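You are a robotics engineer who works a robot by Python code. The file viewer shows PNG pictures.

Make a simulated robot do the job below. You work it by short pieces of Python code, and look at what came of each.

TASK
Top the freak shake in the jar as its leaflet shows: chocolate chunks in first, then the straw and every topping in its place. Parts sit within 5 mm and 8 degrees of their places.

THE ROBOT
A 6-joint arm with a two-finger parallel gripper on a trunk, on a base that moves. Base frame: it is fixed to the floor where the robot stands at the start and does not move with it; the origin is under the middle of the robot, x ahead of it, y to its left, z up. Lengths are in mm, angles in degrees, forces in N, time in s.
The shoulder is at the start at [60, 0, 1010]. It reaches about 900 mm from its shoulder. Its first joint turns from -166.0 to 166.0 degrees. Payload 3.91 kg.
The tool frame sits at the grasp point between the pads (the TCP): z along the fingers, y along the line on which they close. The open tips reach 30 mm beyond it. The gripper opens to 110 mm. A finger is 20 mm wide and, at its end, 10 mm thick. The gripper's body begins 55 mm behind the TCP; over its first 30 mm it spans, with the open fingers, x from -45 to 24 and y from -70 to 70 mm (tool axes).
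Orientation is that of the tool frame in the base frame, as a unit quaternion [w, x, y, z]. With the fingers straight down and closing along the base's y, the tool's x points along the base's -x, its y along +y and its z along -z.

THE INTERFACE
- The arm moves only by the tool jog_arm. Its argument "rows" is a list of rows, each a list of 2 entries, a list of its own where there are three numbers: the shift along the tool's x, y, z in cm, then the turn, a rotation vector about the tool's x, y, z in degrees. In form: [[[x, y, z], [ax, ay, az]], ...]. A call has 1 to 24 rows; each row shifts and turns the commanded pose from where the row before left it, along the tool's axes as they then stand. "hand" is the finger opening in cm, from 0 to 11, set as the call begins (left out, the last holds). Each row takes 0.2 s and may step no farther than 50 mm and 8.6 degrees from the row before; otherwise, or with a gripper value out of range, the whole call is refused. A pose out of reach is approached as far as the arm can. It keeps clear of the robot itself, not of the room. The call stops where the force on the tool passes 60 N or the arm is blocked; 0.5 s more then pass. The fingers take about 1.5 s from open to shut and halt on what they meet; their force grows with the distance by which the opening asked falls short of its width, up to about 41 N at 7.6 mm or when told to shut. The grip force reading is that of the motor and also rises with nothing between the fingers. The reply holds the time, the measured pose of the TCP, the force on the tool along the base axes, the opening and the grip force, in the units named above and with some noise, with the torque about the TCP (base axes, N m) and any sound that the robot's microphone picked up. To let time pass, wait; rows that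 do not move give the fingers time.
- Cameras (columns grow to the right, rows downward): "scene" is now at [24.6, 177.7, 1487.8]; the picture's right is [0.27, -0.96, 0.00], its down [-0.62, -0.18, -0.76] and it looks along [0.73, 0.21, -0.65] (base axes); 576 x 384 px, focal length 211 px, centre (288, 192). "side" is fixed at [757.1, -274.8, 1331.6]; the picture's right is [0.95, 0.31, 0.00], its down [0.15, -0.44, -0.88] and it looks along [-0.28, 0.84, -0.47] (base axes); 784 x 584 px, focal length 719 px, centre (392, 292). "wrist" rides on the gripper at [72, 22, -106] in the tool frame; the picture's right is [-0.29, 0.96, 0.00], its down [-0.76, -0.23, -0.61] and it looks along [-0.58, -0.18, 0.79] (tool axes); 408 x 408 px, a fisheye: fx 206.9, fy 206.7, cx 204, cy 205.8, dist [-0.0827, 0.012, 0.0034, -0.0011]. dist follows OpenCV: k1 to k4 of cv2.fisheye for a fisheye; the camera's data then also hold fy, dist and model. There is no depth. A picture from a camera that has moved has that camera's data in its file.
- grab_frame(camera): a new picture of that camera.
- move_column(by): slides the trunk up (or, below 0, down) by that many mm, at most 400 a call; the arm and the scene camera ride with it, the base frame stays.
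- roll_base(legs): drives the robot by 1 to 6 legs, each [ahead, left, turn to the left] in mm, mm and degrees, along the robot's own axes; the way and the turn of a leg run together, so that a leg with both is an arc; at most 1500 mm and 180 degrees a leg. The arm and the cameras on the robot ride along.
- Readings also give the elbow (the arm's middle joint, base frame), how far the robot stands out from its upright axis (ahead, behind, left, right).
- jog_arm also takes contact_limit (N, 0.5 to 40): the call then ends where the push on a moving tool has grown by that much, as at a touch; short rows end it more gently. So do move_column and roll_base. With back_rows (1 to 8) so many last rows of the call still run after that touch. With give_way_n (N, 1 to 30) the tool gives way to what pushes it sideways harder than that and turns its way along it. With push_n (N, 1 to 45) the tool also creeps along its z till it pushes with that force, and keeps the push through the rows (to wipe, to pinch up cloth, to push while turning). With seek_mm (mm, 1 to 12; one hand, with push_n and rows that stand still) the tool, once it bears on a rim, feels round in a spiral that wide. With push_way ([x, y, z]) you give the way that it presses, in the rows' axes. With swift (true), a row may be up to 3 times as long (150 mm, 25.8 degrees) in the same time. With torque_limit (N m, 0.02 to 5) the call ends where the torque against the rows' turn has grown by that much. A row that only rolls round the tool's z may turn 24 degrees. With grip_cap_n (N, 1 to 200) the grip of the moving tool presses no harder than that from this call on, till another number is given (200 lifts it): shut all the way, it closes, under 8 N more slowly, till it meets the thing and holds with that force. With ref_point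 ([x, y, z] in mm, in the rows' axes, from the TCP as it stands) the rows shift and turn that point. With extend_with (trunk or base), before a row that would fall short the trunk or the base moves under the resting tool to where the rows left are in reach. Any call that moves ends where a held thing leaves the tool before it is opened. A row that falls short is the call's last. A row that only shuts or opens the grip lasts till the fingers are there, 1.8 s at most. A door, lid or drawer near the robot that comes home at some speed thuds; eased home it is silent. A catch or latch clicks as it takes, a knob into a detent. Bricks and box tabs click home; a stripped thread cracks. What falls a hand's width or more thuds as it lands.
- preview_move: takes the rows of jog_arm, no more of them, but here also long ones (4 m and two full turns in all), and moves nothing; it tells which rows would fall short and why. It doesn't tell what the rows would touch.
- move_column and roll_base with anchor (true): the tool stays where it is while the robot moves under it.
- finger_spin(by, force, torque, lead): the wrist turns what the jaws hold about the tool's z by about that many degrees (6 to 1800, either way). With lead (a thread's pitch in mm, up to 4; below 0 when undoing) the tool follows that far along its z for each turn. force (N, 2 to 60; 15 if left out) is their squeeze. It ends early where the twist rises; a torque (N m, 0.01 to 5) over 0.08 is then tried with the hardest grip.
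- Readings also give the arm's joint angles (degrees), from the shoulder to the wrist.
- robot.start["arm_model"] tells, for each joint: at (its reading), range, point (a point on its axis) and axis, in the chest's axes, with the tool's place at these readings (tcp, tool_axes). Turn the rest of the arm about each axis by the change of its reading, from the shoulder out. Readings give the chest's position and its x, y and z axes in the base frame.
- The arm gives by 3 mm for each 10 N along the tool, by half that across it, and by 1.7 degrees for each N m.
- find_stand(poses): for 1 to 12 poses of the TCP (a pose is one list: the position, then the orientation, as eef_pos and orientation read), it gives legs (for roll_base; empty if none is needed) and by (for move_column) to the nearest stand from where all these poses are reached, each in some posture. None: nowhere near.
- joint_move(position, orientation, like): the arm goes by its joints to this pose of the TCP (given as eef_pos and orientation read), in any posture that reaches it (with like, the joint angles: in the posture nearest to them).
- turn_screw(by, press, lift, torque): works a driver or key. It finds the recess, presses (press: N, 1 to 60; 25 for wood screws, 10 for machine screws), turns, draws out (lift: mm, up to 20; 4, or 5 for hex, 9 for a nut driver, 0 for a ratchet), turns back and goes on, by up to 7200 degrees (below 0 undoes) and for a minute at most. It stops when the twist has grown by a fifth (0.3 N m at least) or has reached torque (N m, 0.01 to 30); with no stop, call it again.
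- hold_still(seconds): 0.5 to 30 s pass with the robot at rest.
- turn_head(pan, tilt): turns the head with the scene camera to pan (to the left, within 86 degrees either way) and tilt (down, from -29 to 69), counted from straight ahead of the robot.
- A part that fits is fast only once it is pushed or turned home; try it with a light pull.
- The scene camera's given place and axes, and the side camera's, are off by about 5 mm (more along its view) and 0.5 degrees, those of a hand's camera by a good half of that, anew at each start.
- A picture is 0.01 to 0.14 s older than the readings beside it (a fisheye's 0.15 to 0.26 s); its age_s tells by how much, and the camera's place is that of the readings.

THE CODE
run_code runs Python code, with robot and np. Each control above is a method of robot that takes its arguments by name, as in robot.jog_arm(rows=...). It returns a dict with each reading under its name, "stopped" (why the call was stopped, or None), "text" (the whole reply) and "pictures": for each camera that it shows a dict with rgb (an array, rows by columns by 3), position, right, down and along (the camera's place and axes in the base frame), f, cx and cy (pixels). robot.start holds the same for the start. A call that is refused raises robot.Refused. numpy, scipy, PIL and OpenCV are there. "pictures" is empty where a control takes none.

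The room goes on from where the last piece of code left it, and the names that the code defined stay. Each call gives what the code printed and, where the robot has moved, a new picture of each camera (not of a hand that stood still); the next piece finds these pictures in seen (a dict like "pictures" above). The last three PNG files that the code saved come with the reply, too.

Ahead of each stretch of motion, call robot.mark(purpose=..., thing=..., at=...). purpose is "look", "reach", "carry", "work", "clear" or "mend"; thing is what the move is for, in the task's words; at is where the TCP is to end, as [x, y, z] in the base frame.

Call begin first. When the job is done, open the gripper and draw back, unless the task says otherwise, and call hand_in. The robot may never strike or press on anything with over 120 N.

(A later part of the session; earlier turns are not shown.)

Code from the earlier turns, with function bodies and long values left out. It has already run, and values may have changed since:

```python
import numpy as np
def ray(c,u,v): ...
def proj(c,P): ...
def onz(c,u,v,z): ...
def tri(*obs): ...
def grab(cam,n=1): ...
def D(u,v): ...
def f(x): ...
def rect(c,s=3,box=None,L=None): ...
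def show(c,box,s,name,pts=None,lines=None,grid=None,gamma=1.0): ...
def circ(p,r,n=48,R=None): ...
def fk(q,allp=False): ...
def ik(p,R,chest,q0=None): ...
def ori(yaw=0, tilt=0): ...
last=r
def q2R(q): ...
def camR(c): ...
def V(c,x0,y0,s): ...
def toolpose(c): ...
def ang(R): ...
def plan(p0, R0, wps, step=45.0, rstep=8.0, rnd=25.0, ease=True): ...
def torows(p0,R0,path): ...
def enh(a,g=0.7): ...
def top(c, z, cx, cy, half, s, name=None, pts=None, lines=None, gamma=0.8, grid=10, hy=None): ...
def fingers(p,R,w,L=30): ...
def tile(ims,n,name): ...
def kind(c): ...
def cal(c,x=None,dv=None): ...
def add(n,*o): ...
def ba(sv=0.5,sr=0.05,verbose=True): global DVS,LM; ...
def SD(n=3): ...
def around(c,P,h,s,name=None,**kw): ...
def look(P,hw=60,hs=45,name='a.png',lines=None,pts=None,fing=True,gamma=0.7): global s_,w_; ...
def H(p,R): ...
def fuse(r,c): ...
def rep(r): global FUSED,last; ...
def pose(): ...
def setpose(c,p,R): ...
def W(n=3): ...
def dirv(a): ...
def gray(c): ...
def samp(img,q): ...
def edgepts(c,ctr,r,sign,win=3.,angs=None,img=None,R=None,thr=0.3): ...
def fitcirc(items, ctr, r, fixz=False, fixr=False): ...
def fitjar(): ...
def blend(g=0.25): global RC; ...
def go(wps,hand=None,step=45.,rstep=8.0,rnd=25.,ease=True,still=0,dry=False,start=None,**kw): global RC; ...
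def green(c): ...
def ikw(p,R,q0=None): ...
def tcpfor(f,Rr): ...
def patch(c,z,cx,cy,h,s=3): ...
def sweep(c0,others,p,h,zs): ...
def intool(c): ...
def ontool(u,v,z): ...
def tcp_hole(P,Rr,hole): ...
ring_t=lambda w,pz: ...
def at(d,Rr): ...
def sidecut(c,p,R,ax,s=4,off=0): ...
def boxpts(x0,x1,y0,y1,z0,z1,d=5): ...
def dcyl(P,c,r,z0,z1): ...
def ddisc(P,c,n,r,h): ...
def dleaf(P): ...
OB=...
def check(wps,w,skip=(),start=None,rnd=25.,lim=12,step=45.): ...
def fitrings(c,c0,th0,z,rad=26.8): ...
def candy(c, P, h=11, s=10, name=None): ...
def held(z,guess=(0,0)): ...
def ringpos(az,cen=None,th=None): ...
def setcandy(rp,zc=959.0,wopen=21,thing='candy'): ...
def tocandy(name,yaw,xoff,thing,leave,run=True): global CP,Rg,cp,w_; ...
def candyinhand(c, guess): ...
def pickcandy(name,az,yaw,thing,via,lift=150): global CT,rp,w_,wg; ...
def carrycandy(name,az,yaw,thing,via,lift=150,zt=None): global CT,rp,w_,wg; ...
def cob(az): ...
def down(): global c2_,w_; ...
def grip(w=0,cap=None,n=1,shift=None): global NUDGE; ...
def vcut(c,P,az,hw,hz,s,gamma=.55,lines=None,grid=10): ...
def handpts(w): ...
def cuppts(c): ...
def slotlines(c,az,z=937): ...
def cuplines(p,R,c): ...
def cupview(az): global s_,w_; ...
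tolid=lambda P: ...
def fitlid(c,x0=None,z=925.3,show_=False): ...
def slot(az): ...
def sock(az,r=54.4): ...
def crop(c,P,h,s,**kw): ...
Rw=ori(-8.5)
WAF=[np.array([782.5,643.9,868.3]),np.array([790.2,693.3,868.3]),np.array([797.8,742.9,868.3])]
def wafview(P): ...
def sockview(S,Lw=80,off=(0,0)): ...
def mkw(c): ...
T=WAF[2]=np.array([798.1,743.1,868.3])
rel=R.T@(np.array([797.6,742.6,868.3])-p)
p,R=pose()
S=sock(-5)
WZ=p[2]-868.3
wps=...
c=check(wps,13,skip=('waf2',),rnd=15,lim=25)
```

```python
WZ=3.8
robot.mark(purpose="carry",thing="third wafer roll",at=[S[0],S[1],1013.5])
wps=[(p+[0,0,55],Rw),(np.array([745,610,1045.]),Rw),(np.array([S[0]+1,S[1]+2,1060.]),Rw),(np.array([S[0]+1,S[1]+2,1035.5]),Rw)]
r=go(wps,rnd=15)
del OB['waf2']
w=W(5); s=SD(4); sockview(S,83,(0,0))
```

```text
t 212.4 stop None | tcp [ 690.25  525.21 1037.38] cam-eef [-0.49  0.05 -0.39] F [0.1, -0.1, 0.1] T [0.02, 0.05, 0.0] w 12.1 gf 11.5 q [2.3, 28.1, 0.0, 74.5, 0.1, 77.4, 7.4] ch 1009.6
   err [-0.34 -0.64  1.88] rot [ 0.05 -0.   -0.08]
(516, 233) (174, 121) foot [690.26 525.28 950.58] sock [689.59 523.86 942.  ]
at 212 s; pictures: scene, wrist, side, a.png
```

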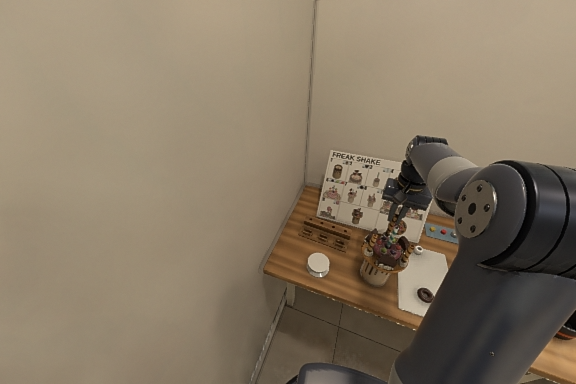

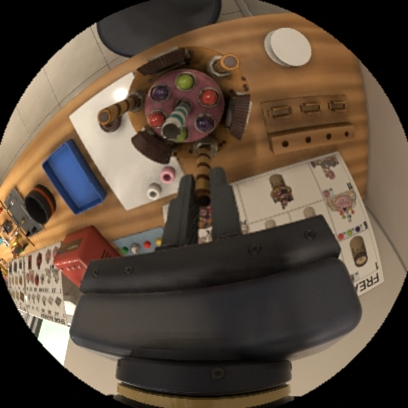

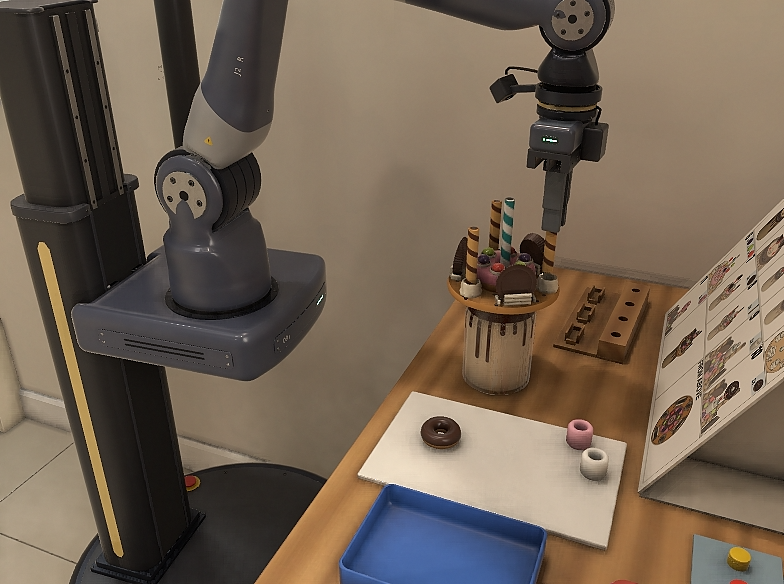

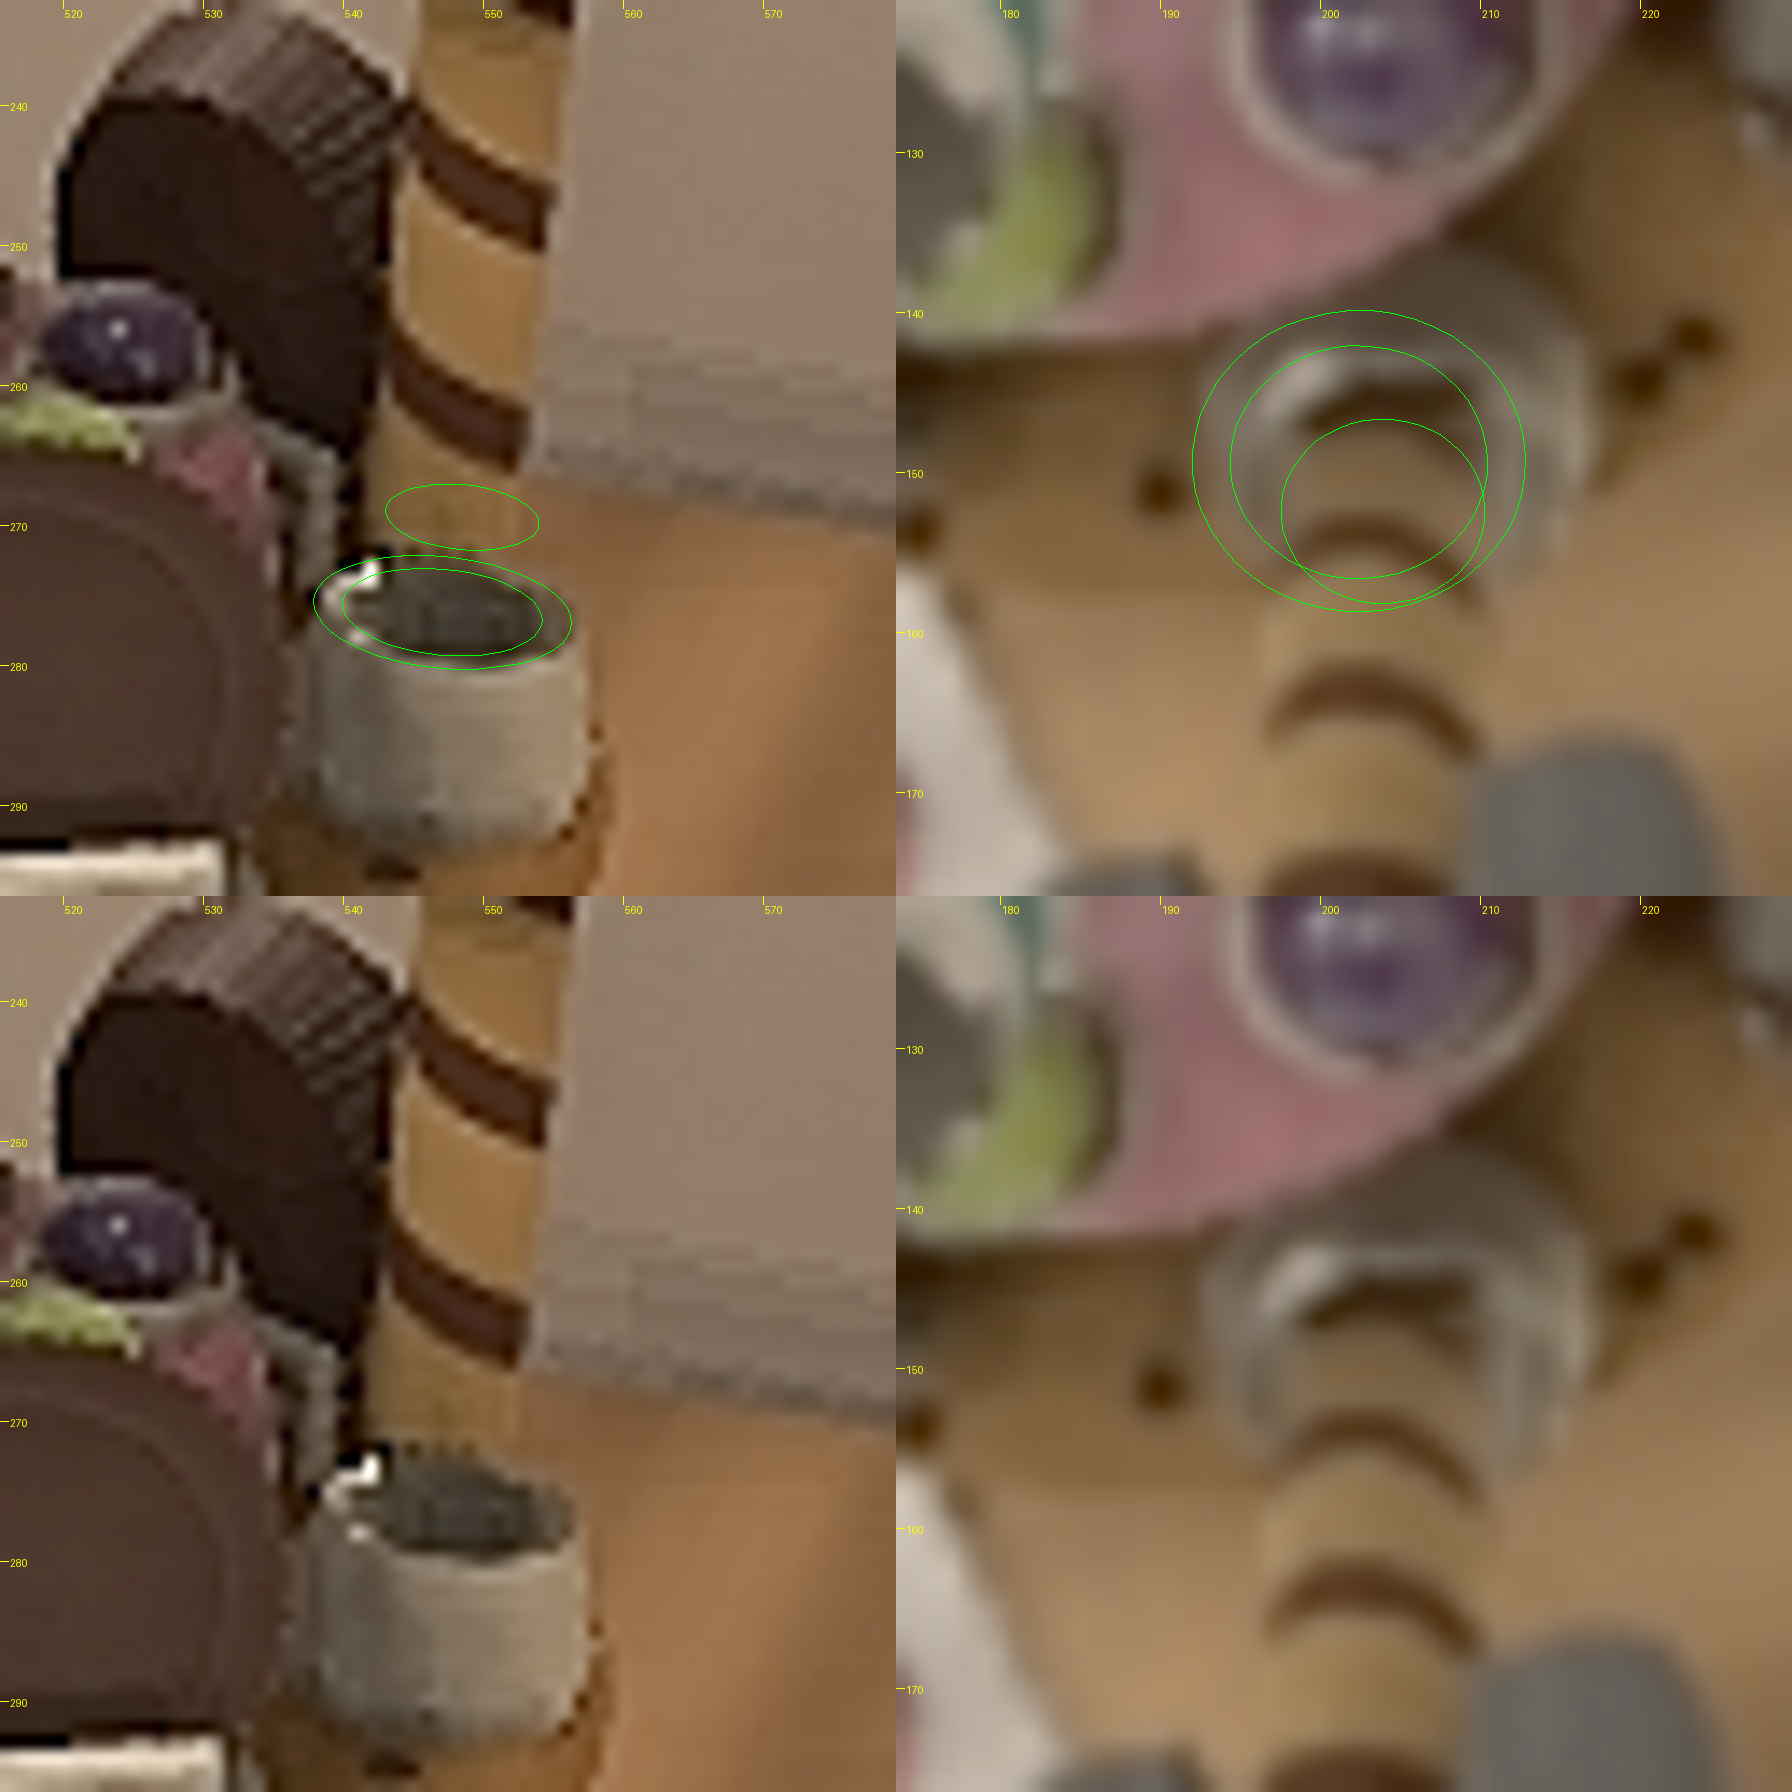

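```python
p,R=pose()
r=go([(np.array([p[0]+1.0,p[1]-0.1,p[2]-6.3]),Rw)],step=5)
w=W(5); s=SD(4); sockview(S,83,(0.5,-0.3))
```

```text
t 213.3 stop None | tcp [ 690.56  525.19 1029.81] cam-eef [1.19 0.29 1.02] F [0.4, -0.4, -0.3] T [-0.03, 0.01, -0.03] w 12.1 gf 11.9 q [2.3, 28.7, 0.0, 74.8, 0.1, 76.4, 7.4] ch 1009.6
   err [-0.7   0.07 -1.28] rot [ 0.09  0.07 -0.04]
(516, 233) (174, 124) foot [689.91 525.1  943.01] sock [689.59 523.86 942.  ]
at 213 s; pictures: scene, wrist, side, a.png
```

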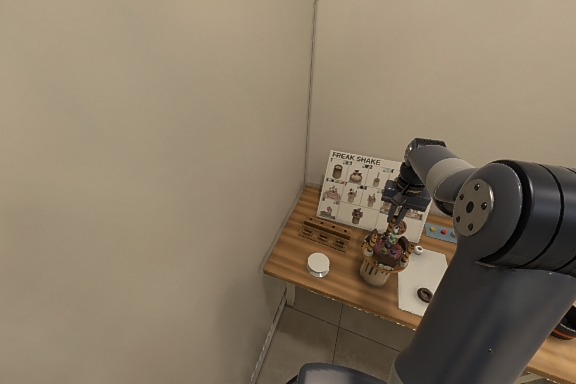

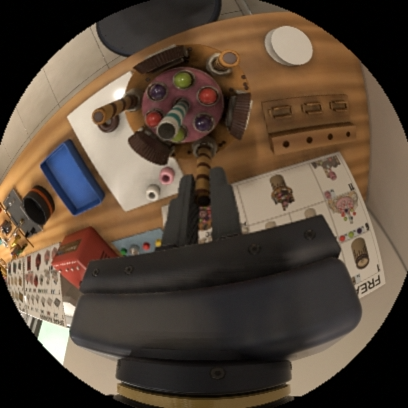

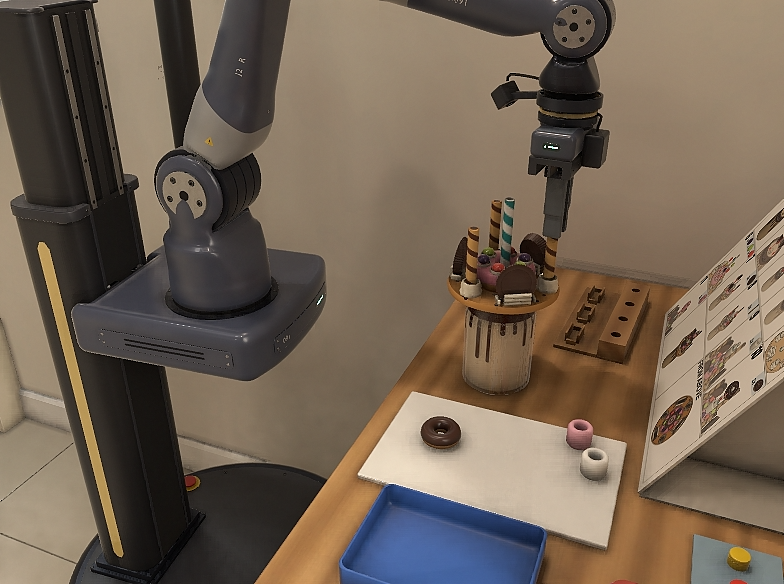

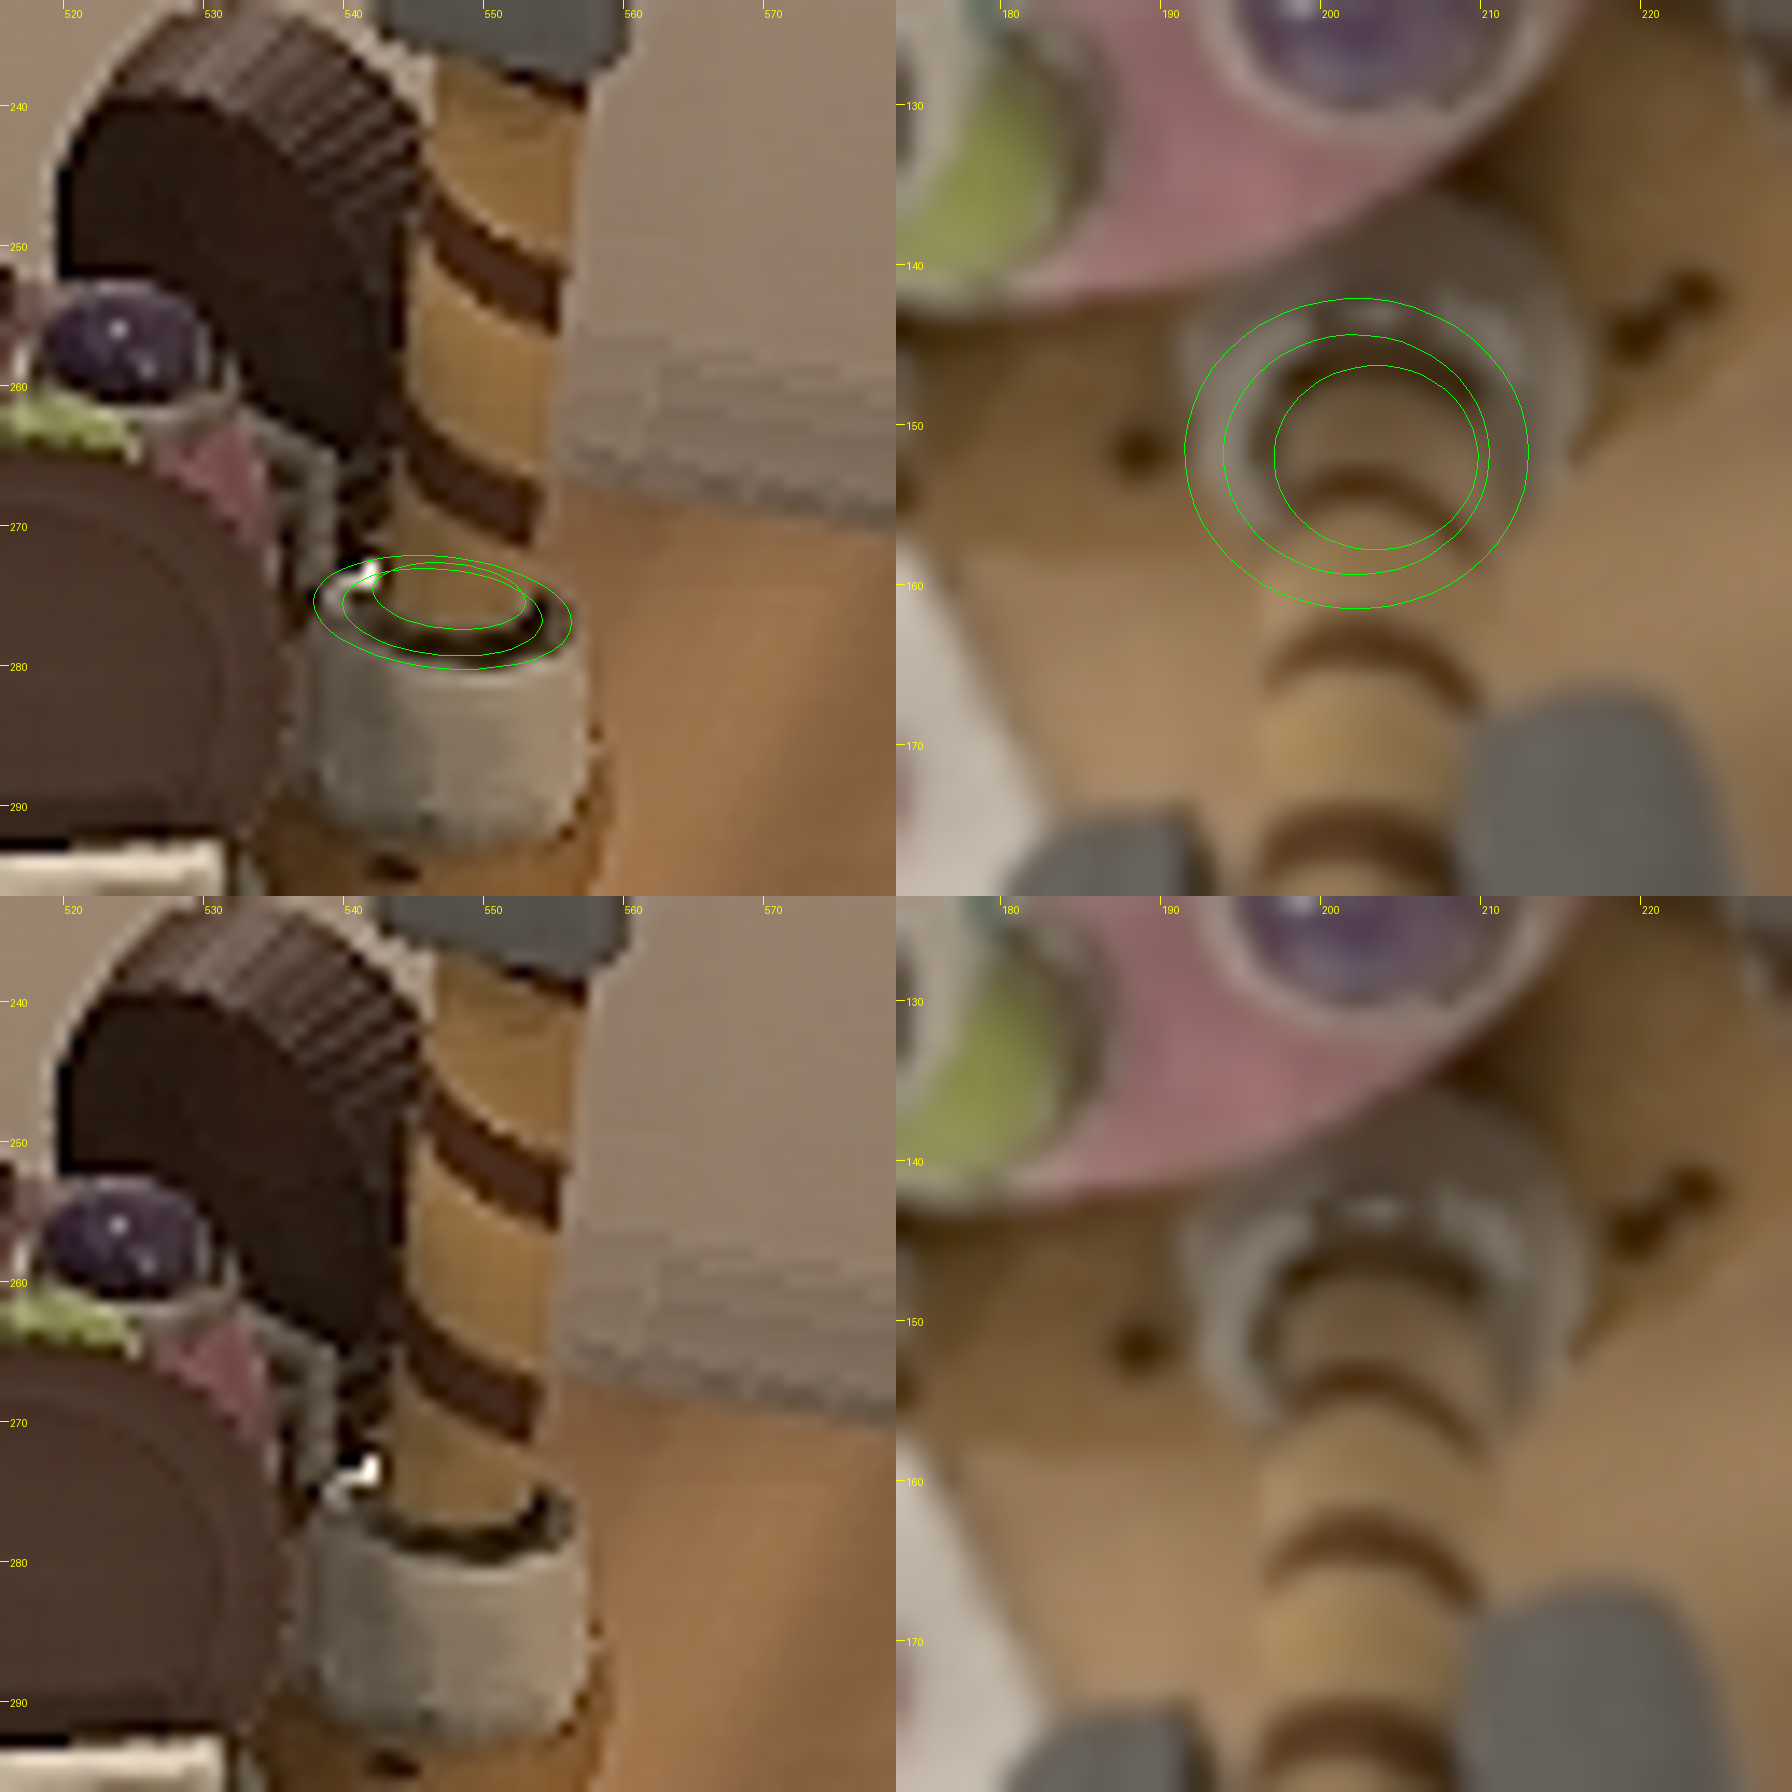

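```python
p,R=pose()
r=go([(np.array([p[0],p[1],p[2]-16.6]),Rw)],step=2.3,rnd=0,ease=False,contact_limit=2.0)
w=W(4); s=SD(3); sockview(S,83,(0.5,-0.3))
WM=np.array([774.5,368.9,812.]); PM=np.array([754.6,415.2,812.]); CD=np.array([600.5,374,804.])
ims=[top(c,P[2],P[0],P[1],30,9,lines=[circ(P,r1),circ(P,7.5)],grid=5) for c in (w,s) for P,r1 in ((WM,14.5),(PM,14.5),(CD,24))]
tile(ims,3,'b.png'); w_top=w
```

```text
t 215.7 stop stopped in row 8: the force on the tool changed by as much as was asked; the commanded pose now lies on the row's line, as far along as the tool got | tcp [ 691.99  524.35 1013.57] cam-eef [ 0.98  0.17 -0.42] F [0.0, -0.1, 0.9] T [-0.01, 0.07, 0.04] w 12.1 gf 11.8 q [2.3, 29.8, 0.0, 76.2, 0.1, 74.0, 7.4] ch 1009.6
["stopped in row 8: the force on the tool changed by as much as was asked; the commanded pose now lies on the row's line, as far along as the tool got"]
   err [ 1.44 -0.84  0.37] rot [ 0.08  0.09 -0.02]
(516, 233) (174, 129) foot [691.31 524.25 926.78] sock [689.59 523.86 942.  ]
at 216 s; pictures: scene, wrist, side, a.png, b.png
```

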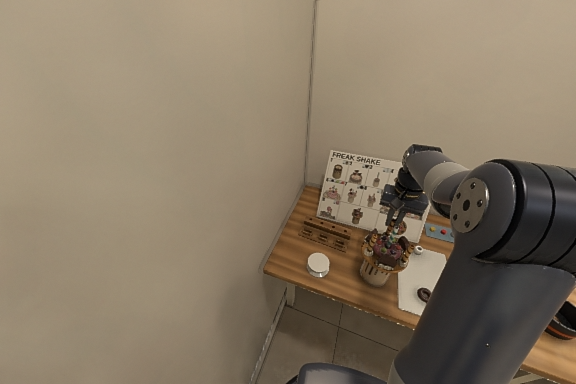

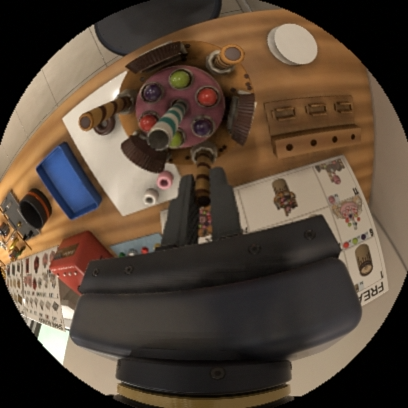

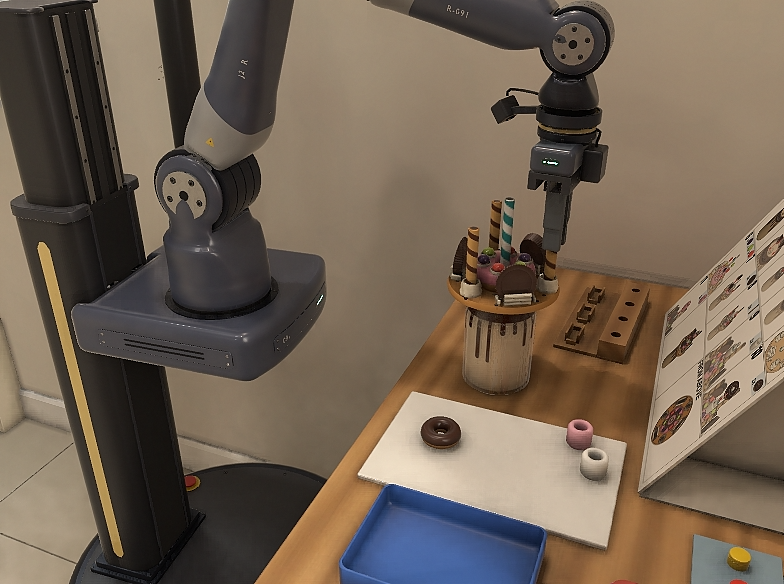

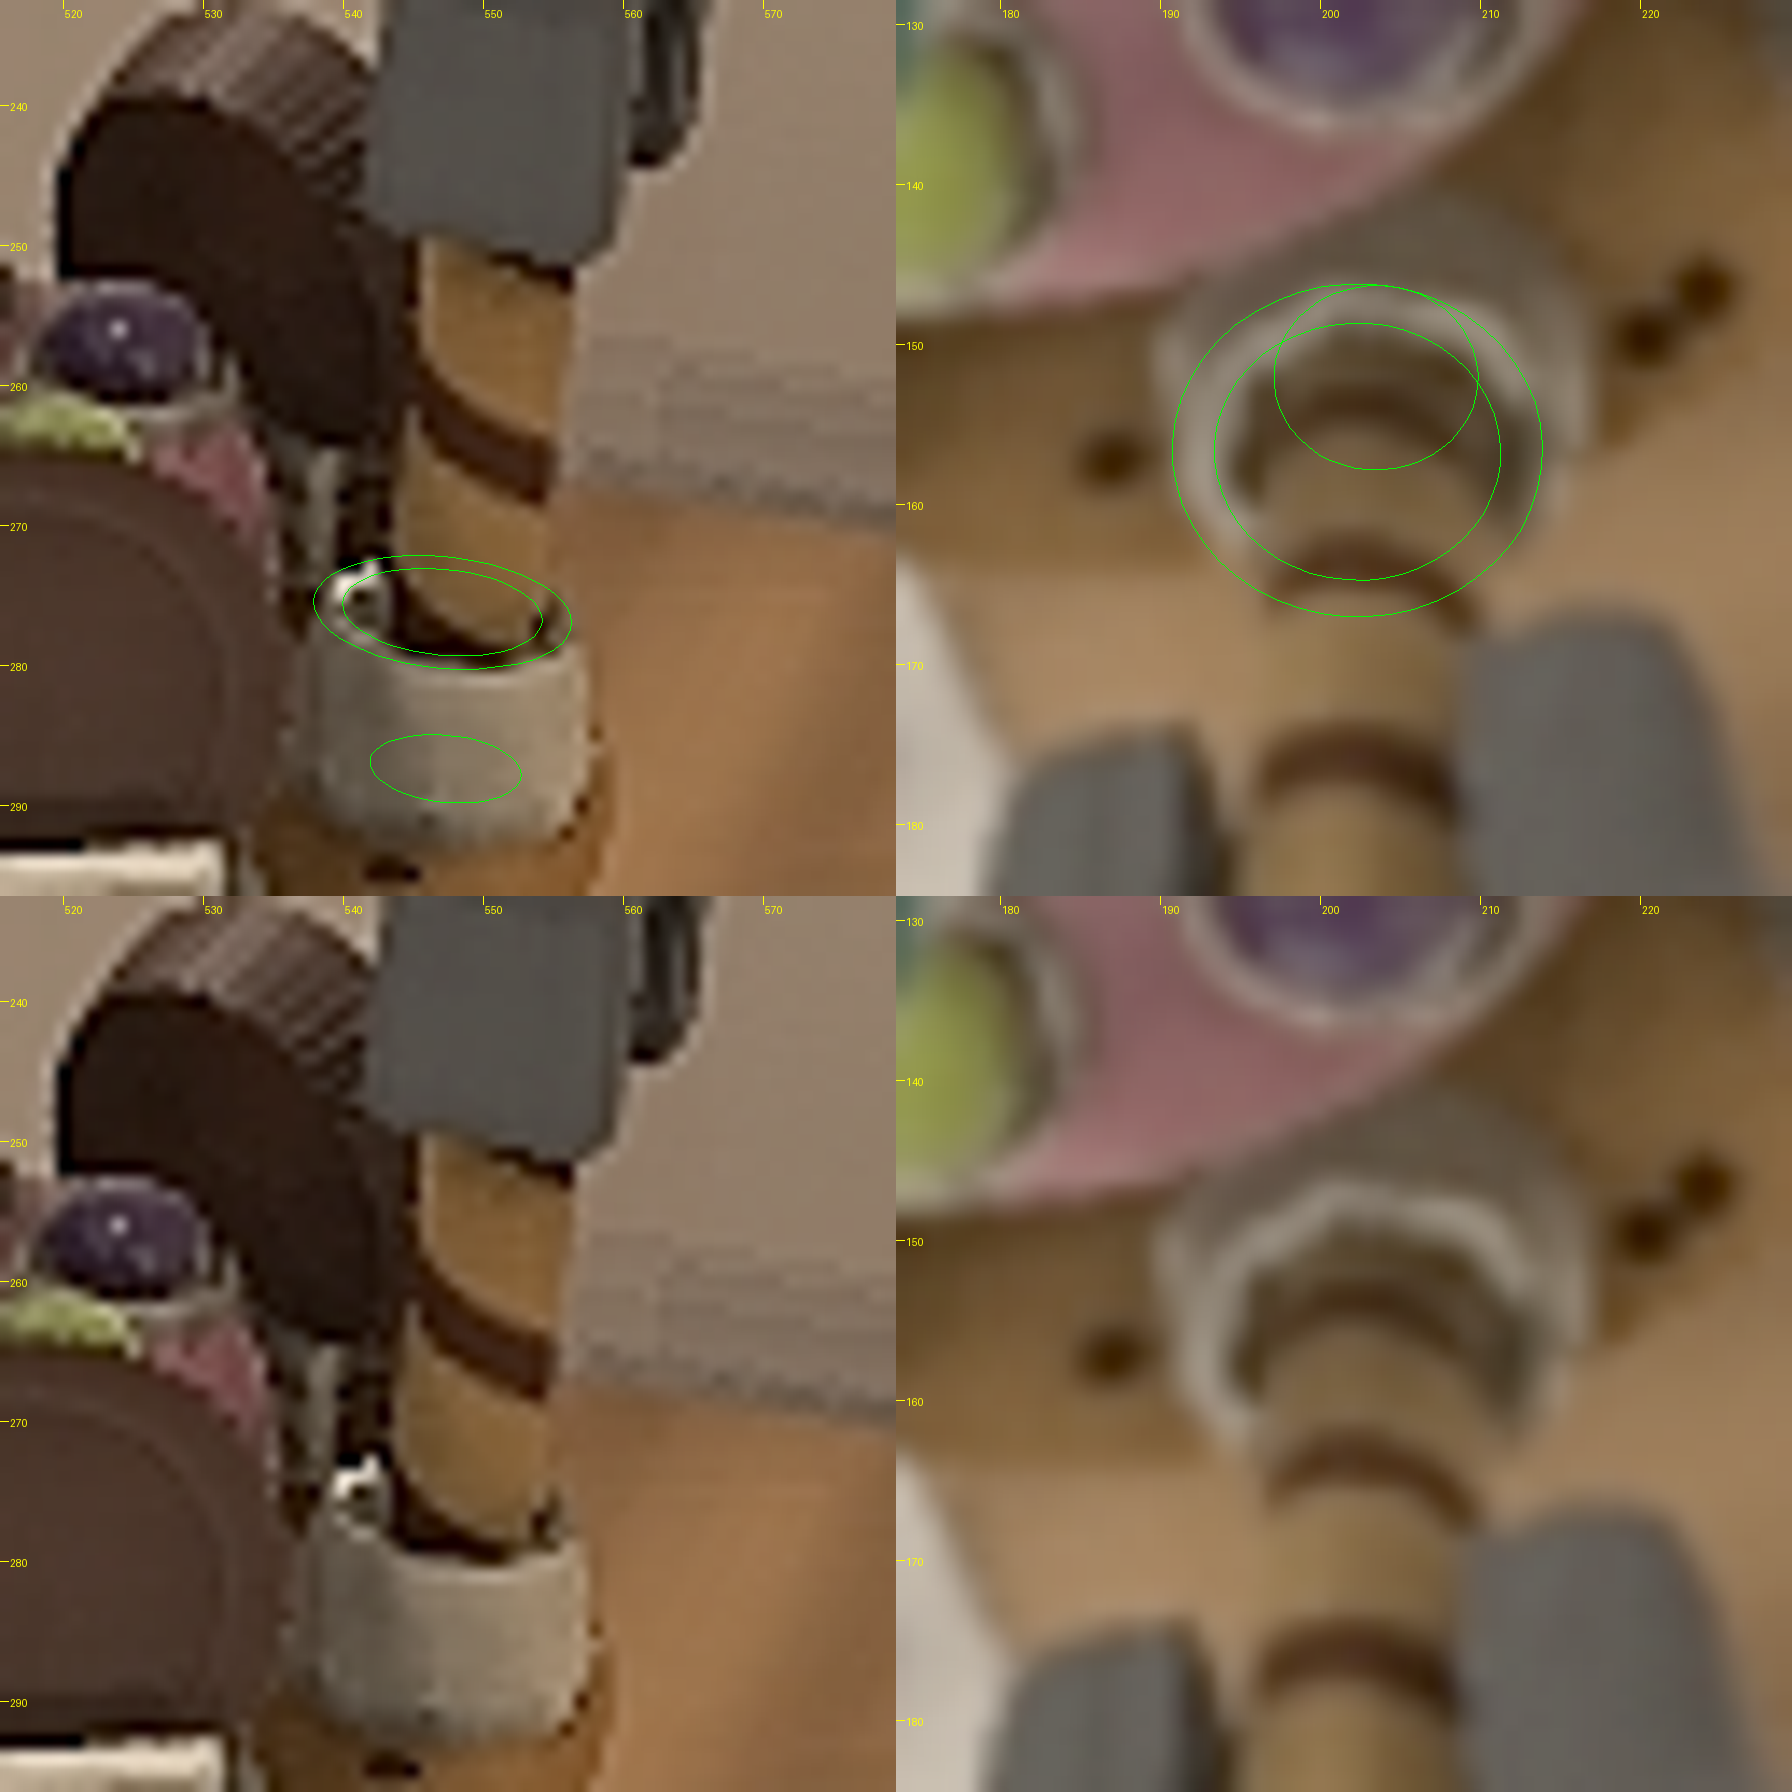

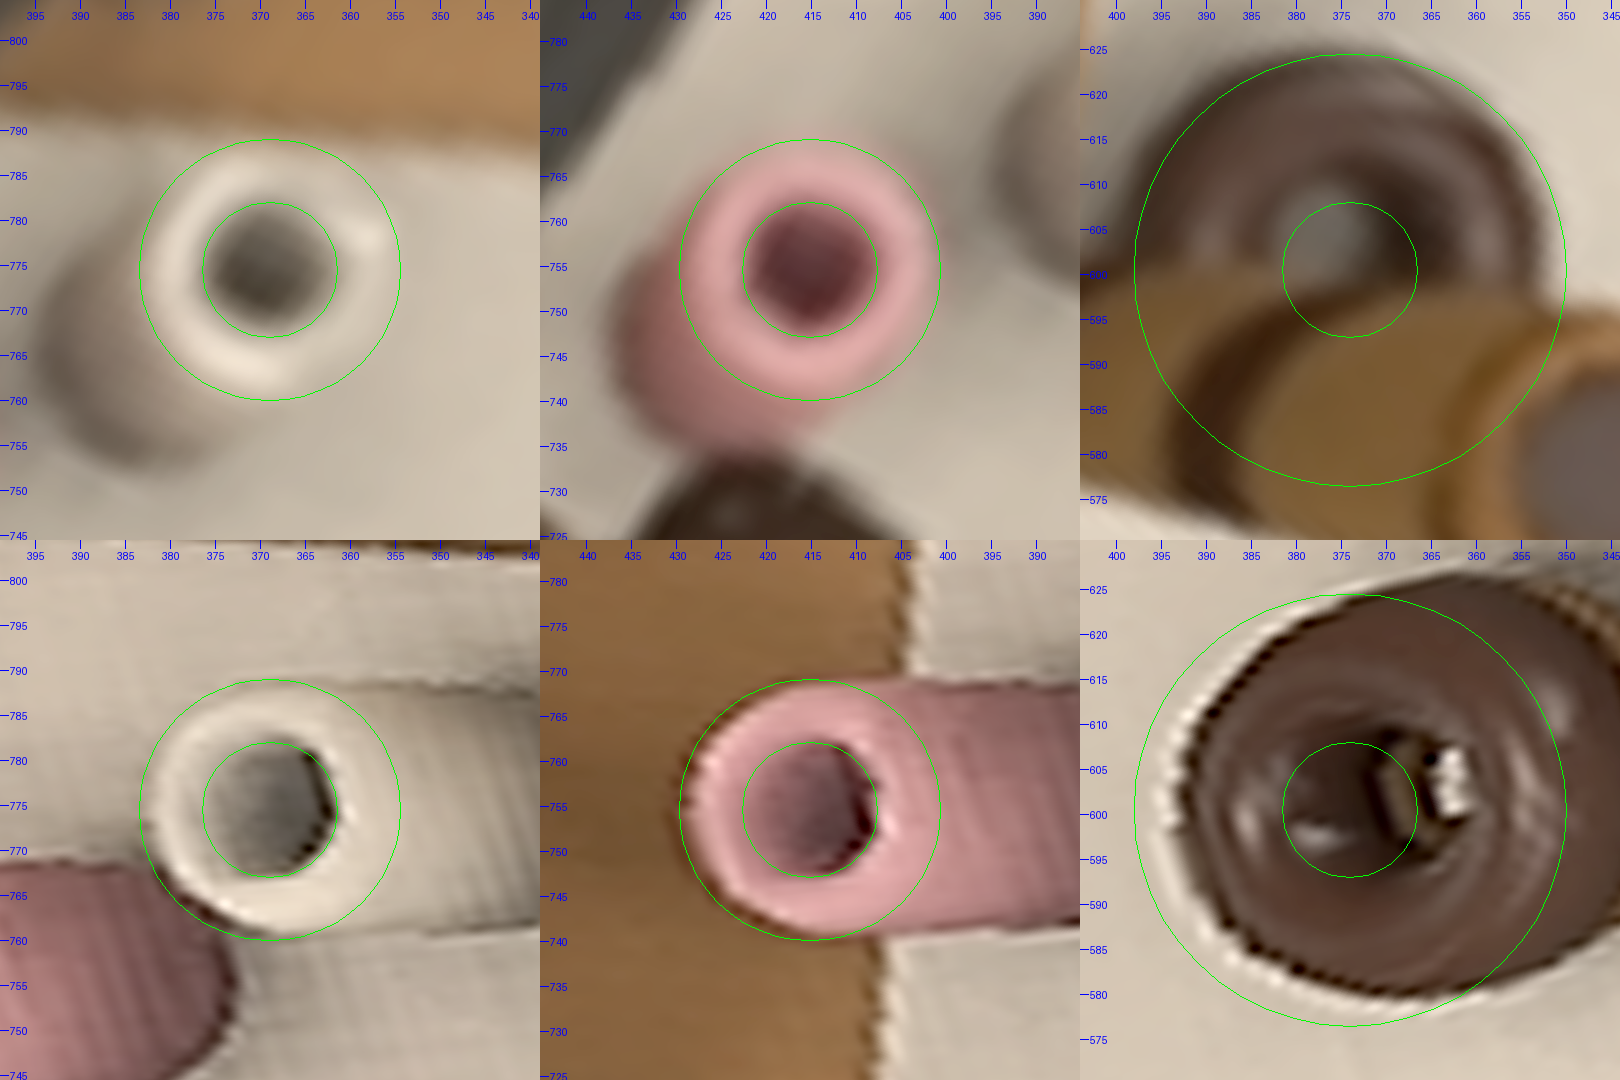

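```python
p,R=pose()
robot.mark(purpose="clear",thing="third wafer roll",at=[p[0],p[1],1055])
r=grip(27); HELD=None
OB['w-5']=mkw(S)
p,R=pose()
Rm=ori(-18)
T=WM
wps=[(np.array([p[0],p[1],1062.]),Rw),(np.array([752,430,1035.]),None),(np.array([T[0]-1.5,T[1]+3,900.]),Rm),(np.array([T[0]-0.7,T[1]+1.2,852.]),Rm)]
c=check(wps,40,skip=('wm',),rnd=18,lim=25)
c2=check([(np.array([T[0],T[1],830.]),Rm)],40,skip=('wm',),start=wps[-1],lim=25)
if all(v[0]>10 or k[1]=='w-5' for k,v in c.items()):
    robot.mark(purpose="reach",thing="white marshmallow",at=[T[0],T[1],830])
    r=go(wps,hand=40,rnd=18)
    w=W(5); s=SD(3)
    ims=[top(w,812,P[0],P[1],24,12,lines=[circ(P,14),circ(P,7.2)],grid=4,gamma=1) for P in (WM,PM)]
    ims.append(around(s,np.array([635.5,528,975.]),72,4))
    tile(ims,3,'a.png')
```

```text
t 216.3 stop None | tcp [ 692.15  525.26 1012.94] cam-eef [-0.18  0.87  0.48] F [0.5, -0.8, -0.1] T [0.0, 0.01, -0.01] w 26.8 gf 0.0 q [2.3, 29.8, 0.0, 76.3, 0.0, 73.9, 7.4] ch 1009.6
['mean force: [-0.06, -0.05, 0.27]']
clearance {('fing', 's55'): (21.7, 0.0), ('fing', 's295'): (21.9, 0.0), ('fing', 'w-5'): (10.2, 0.0), ('fing', 'pm'): (12.2, 0.98)} rows 10
clearance {('fing', 'pm'): (8.7, 0.33), ('fing', 'tray'): (13.0, 0.94)} rows 3
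t 218.9 stop None | tcp [773.34 368.19 853.57] cam-eef [-0.19  1.3  -0.76] F [-0.2, -0.1, -0.6] T [-0.02, 0.02, 0.05] w 40.1 gf 0.1 q [17.8, 56.5, 0.0, 60.1, -0.1, 63.4, 1.4] ch 1009.5
   err [-0.46 -1.91  1.57] rot [-0.14  0.04  0.04]
at 219 s; pictures: scene, wrist, side, a.png
```

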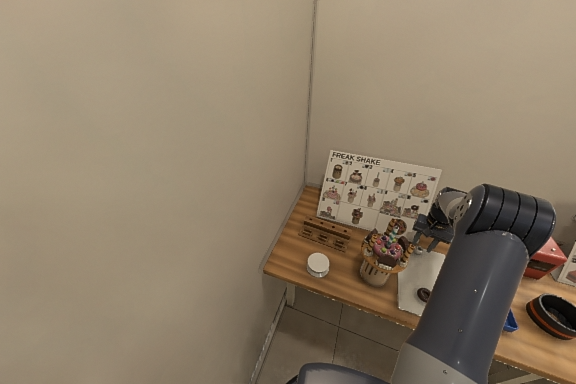

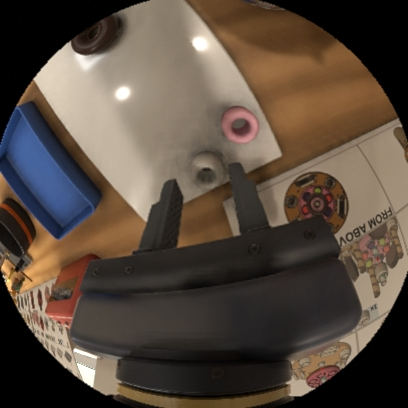

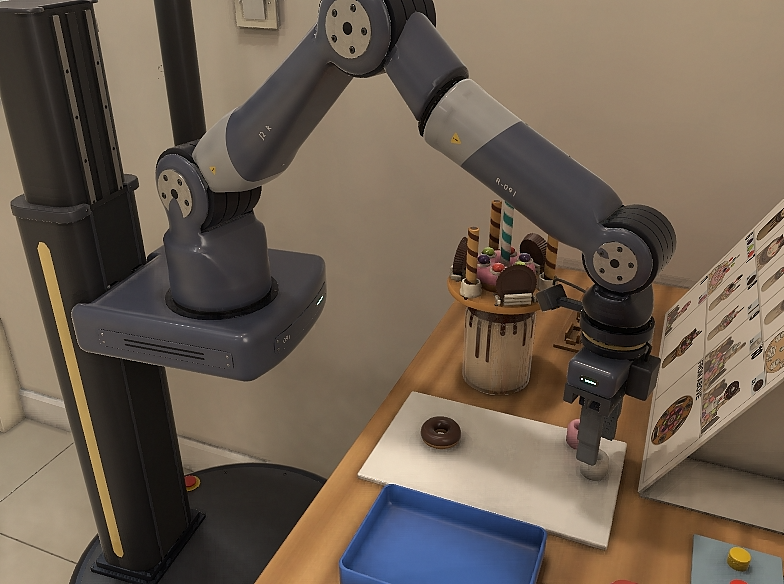

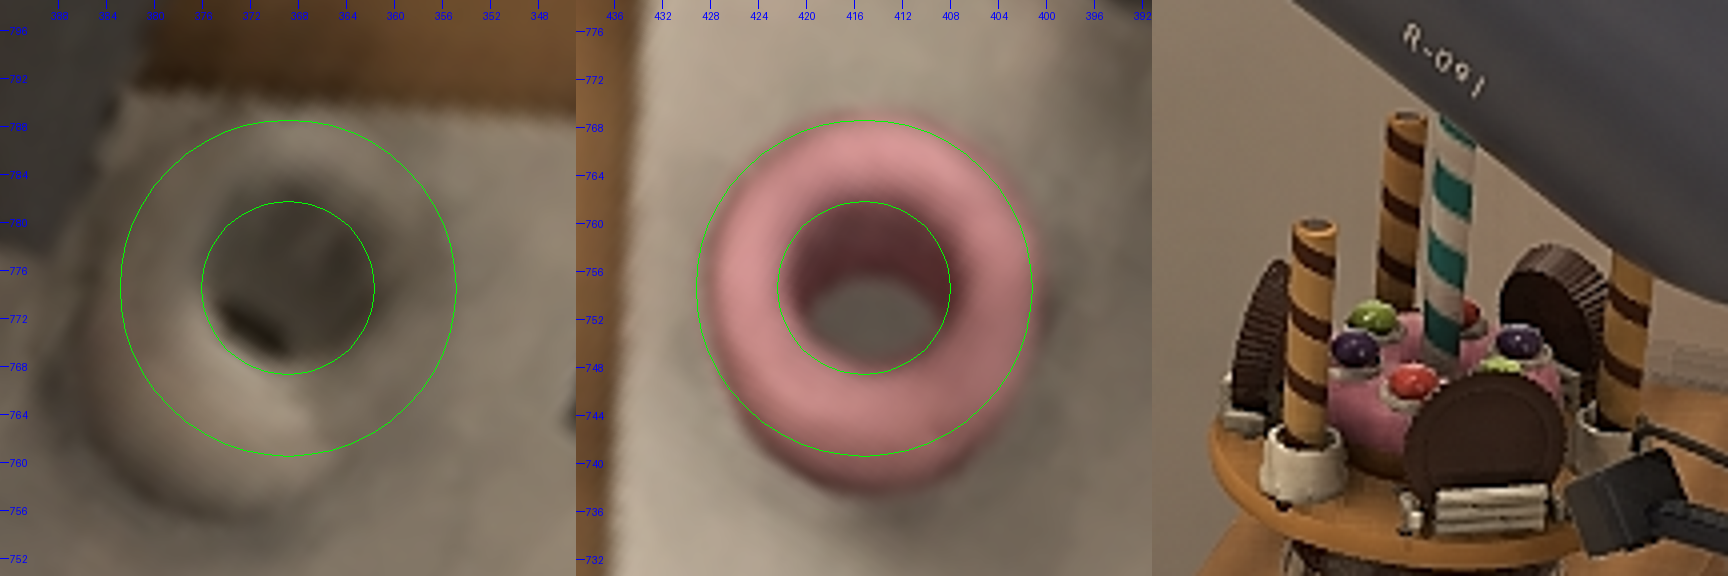

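```python
p,R=pose()
r=go([(np.array([p[0]+1.6,p[1]-0.2,843.]),Rm),(np.array([p[0]+1.6,p[1]-0.2,830.5]),Rm)],rnd=4)
p,R=pose(); rel=R.T@(np.array([775.3,368.1,812])-p); print(rel)
if abs(rel[1])<3 and abs(rel[0])<2.5:
    r=grip(0,cap=8)
w=W(5); s=SD(3)
p,R=pose()
L=list(fingers(p,R,last['grip_width']))+[circ(np.array([p[0],p[1],812]),14),circ(np.array([p[0],p[1],812]),7.2)]
i1,o1=crop(s,np.array([p[0],p[1],808]),36,12,grid=10,lines=L); i2,o2=crop(w,np.array([p[0],p[1],808]),36,12,grid=10,lines=L)
print(o1,o2); tile([i1,i2],2,'a.png')
show(w,(270,130,400,290),8,'b.png')
```

```text
t 220.0 stop None | tcp [776.42 368.   829.36] cam-eef [-1.59  0.99 -0.13] F [0.4, -0.4, 0.1] T [0.0, 0.03, 0.04] w 40.1 gf 0.0 q [17.8, 58.9, 0.0, 59.9, -0.1, 61.1, 1.4] ch 1009.5
   err [ 1.48  0.   -1.14] rot [-0.17  0.09  0.03]
[ 1.09 -0.19 17.36]
t 221.3 stop None | tcp [775.45 369.52 830.07] cam-eef [-0.18 -1.27 -0.76] F [-0.2, -0.2, 0.1] T [0.02, -0.01, 0.0] w 27.3 gf 9.1 q [17.8, 58.8, 0.0, 60.1, 0.0, 61.0, 1.4] ch 1009.5
['mean force: [-0.09, 0.17, 0.25]']
(559, 422) (168, 150)
at 221 s; pictures: scene, wrist, side, a.png, b.png
```

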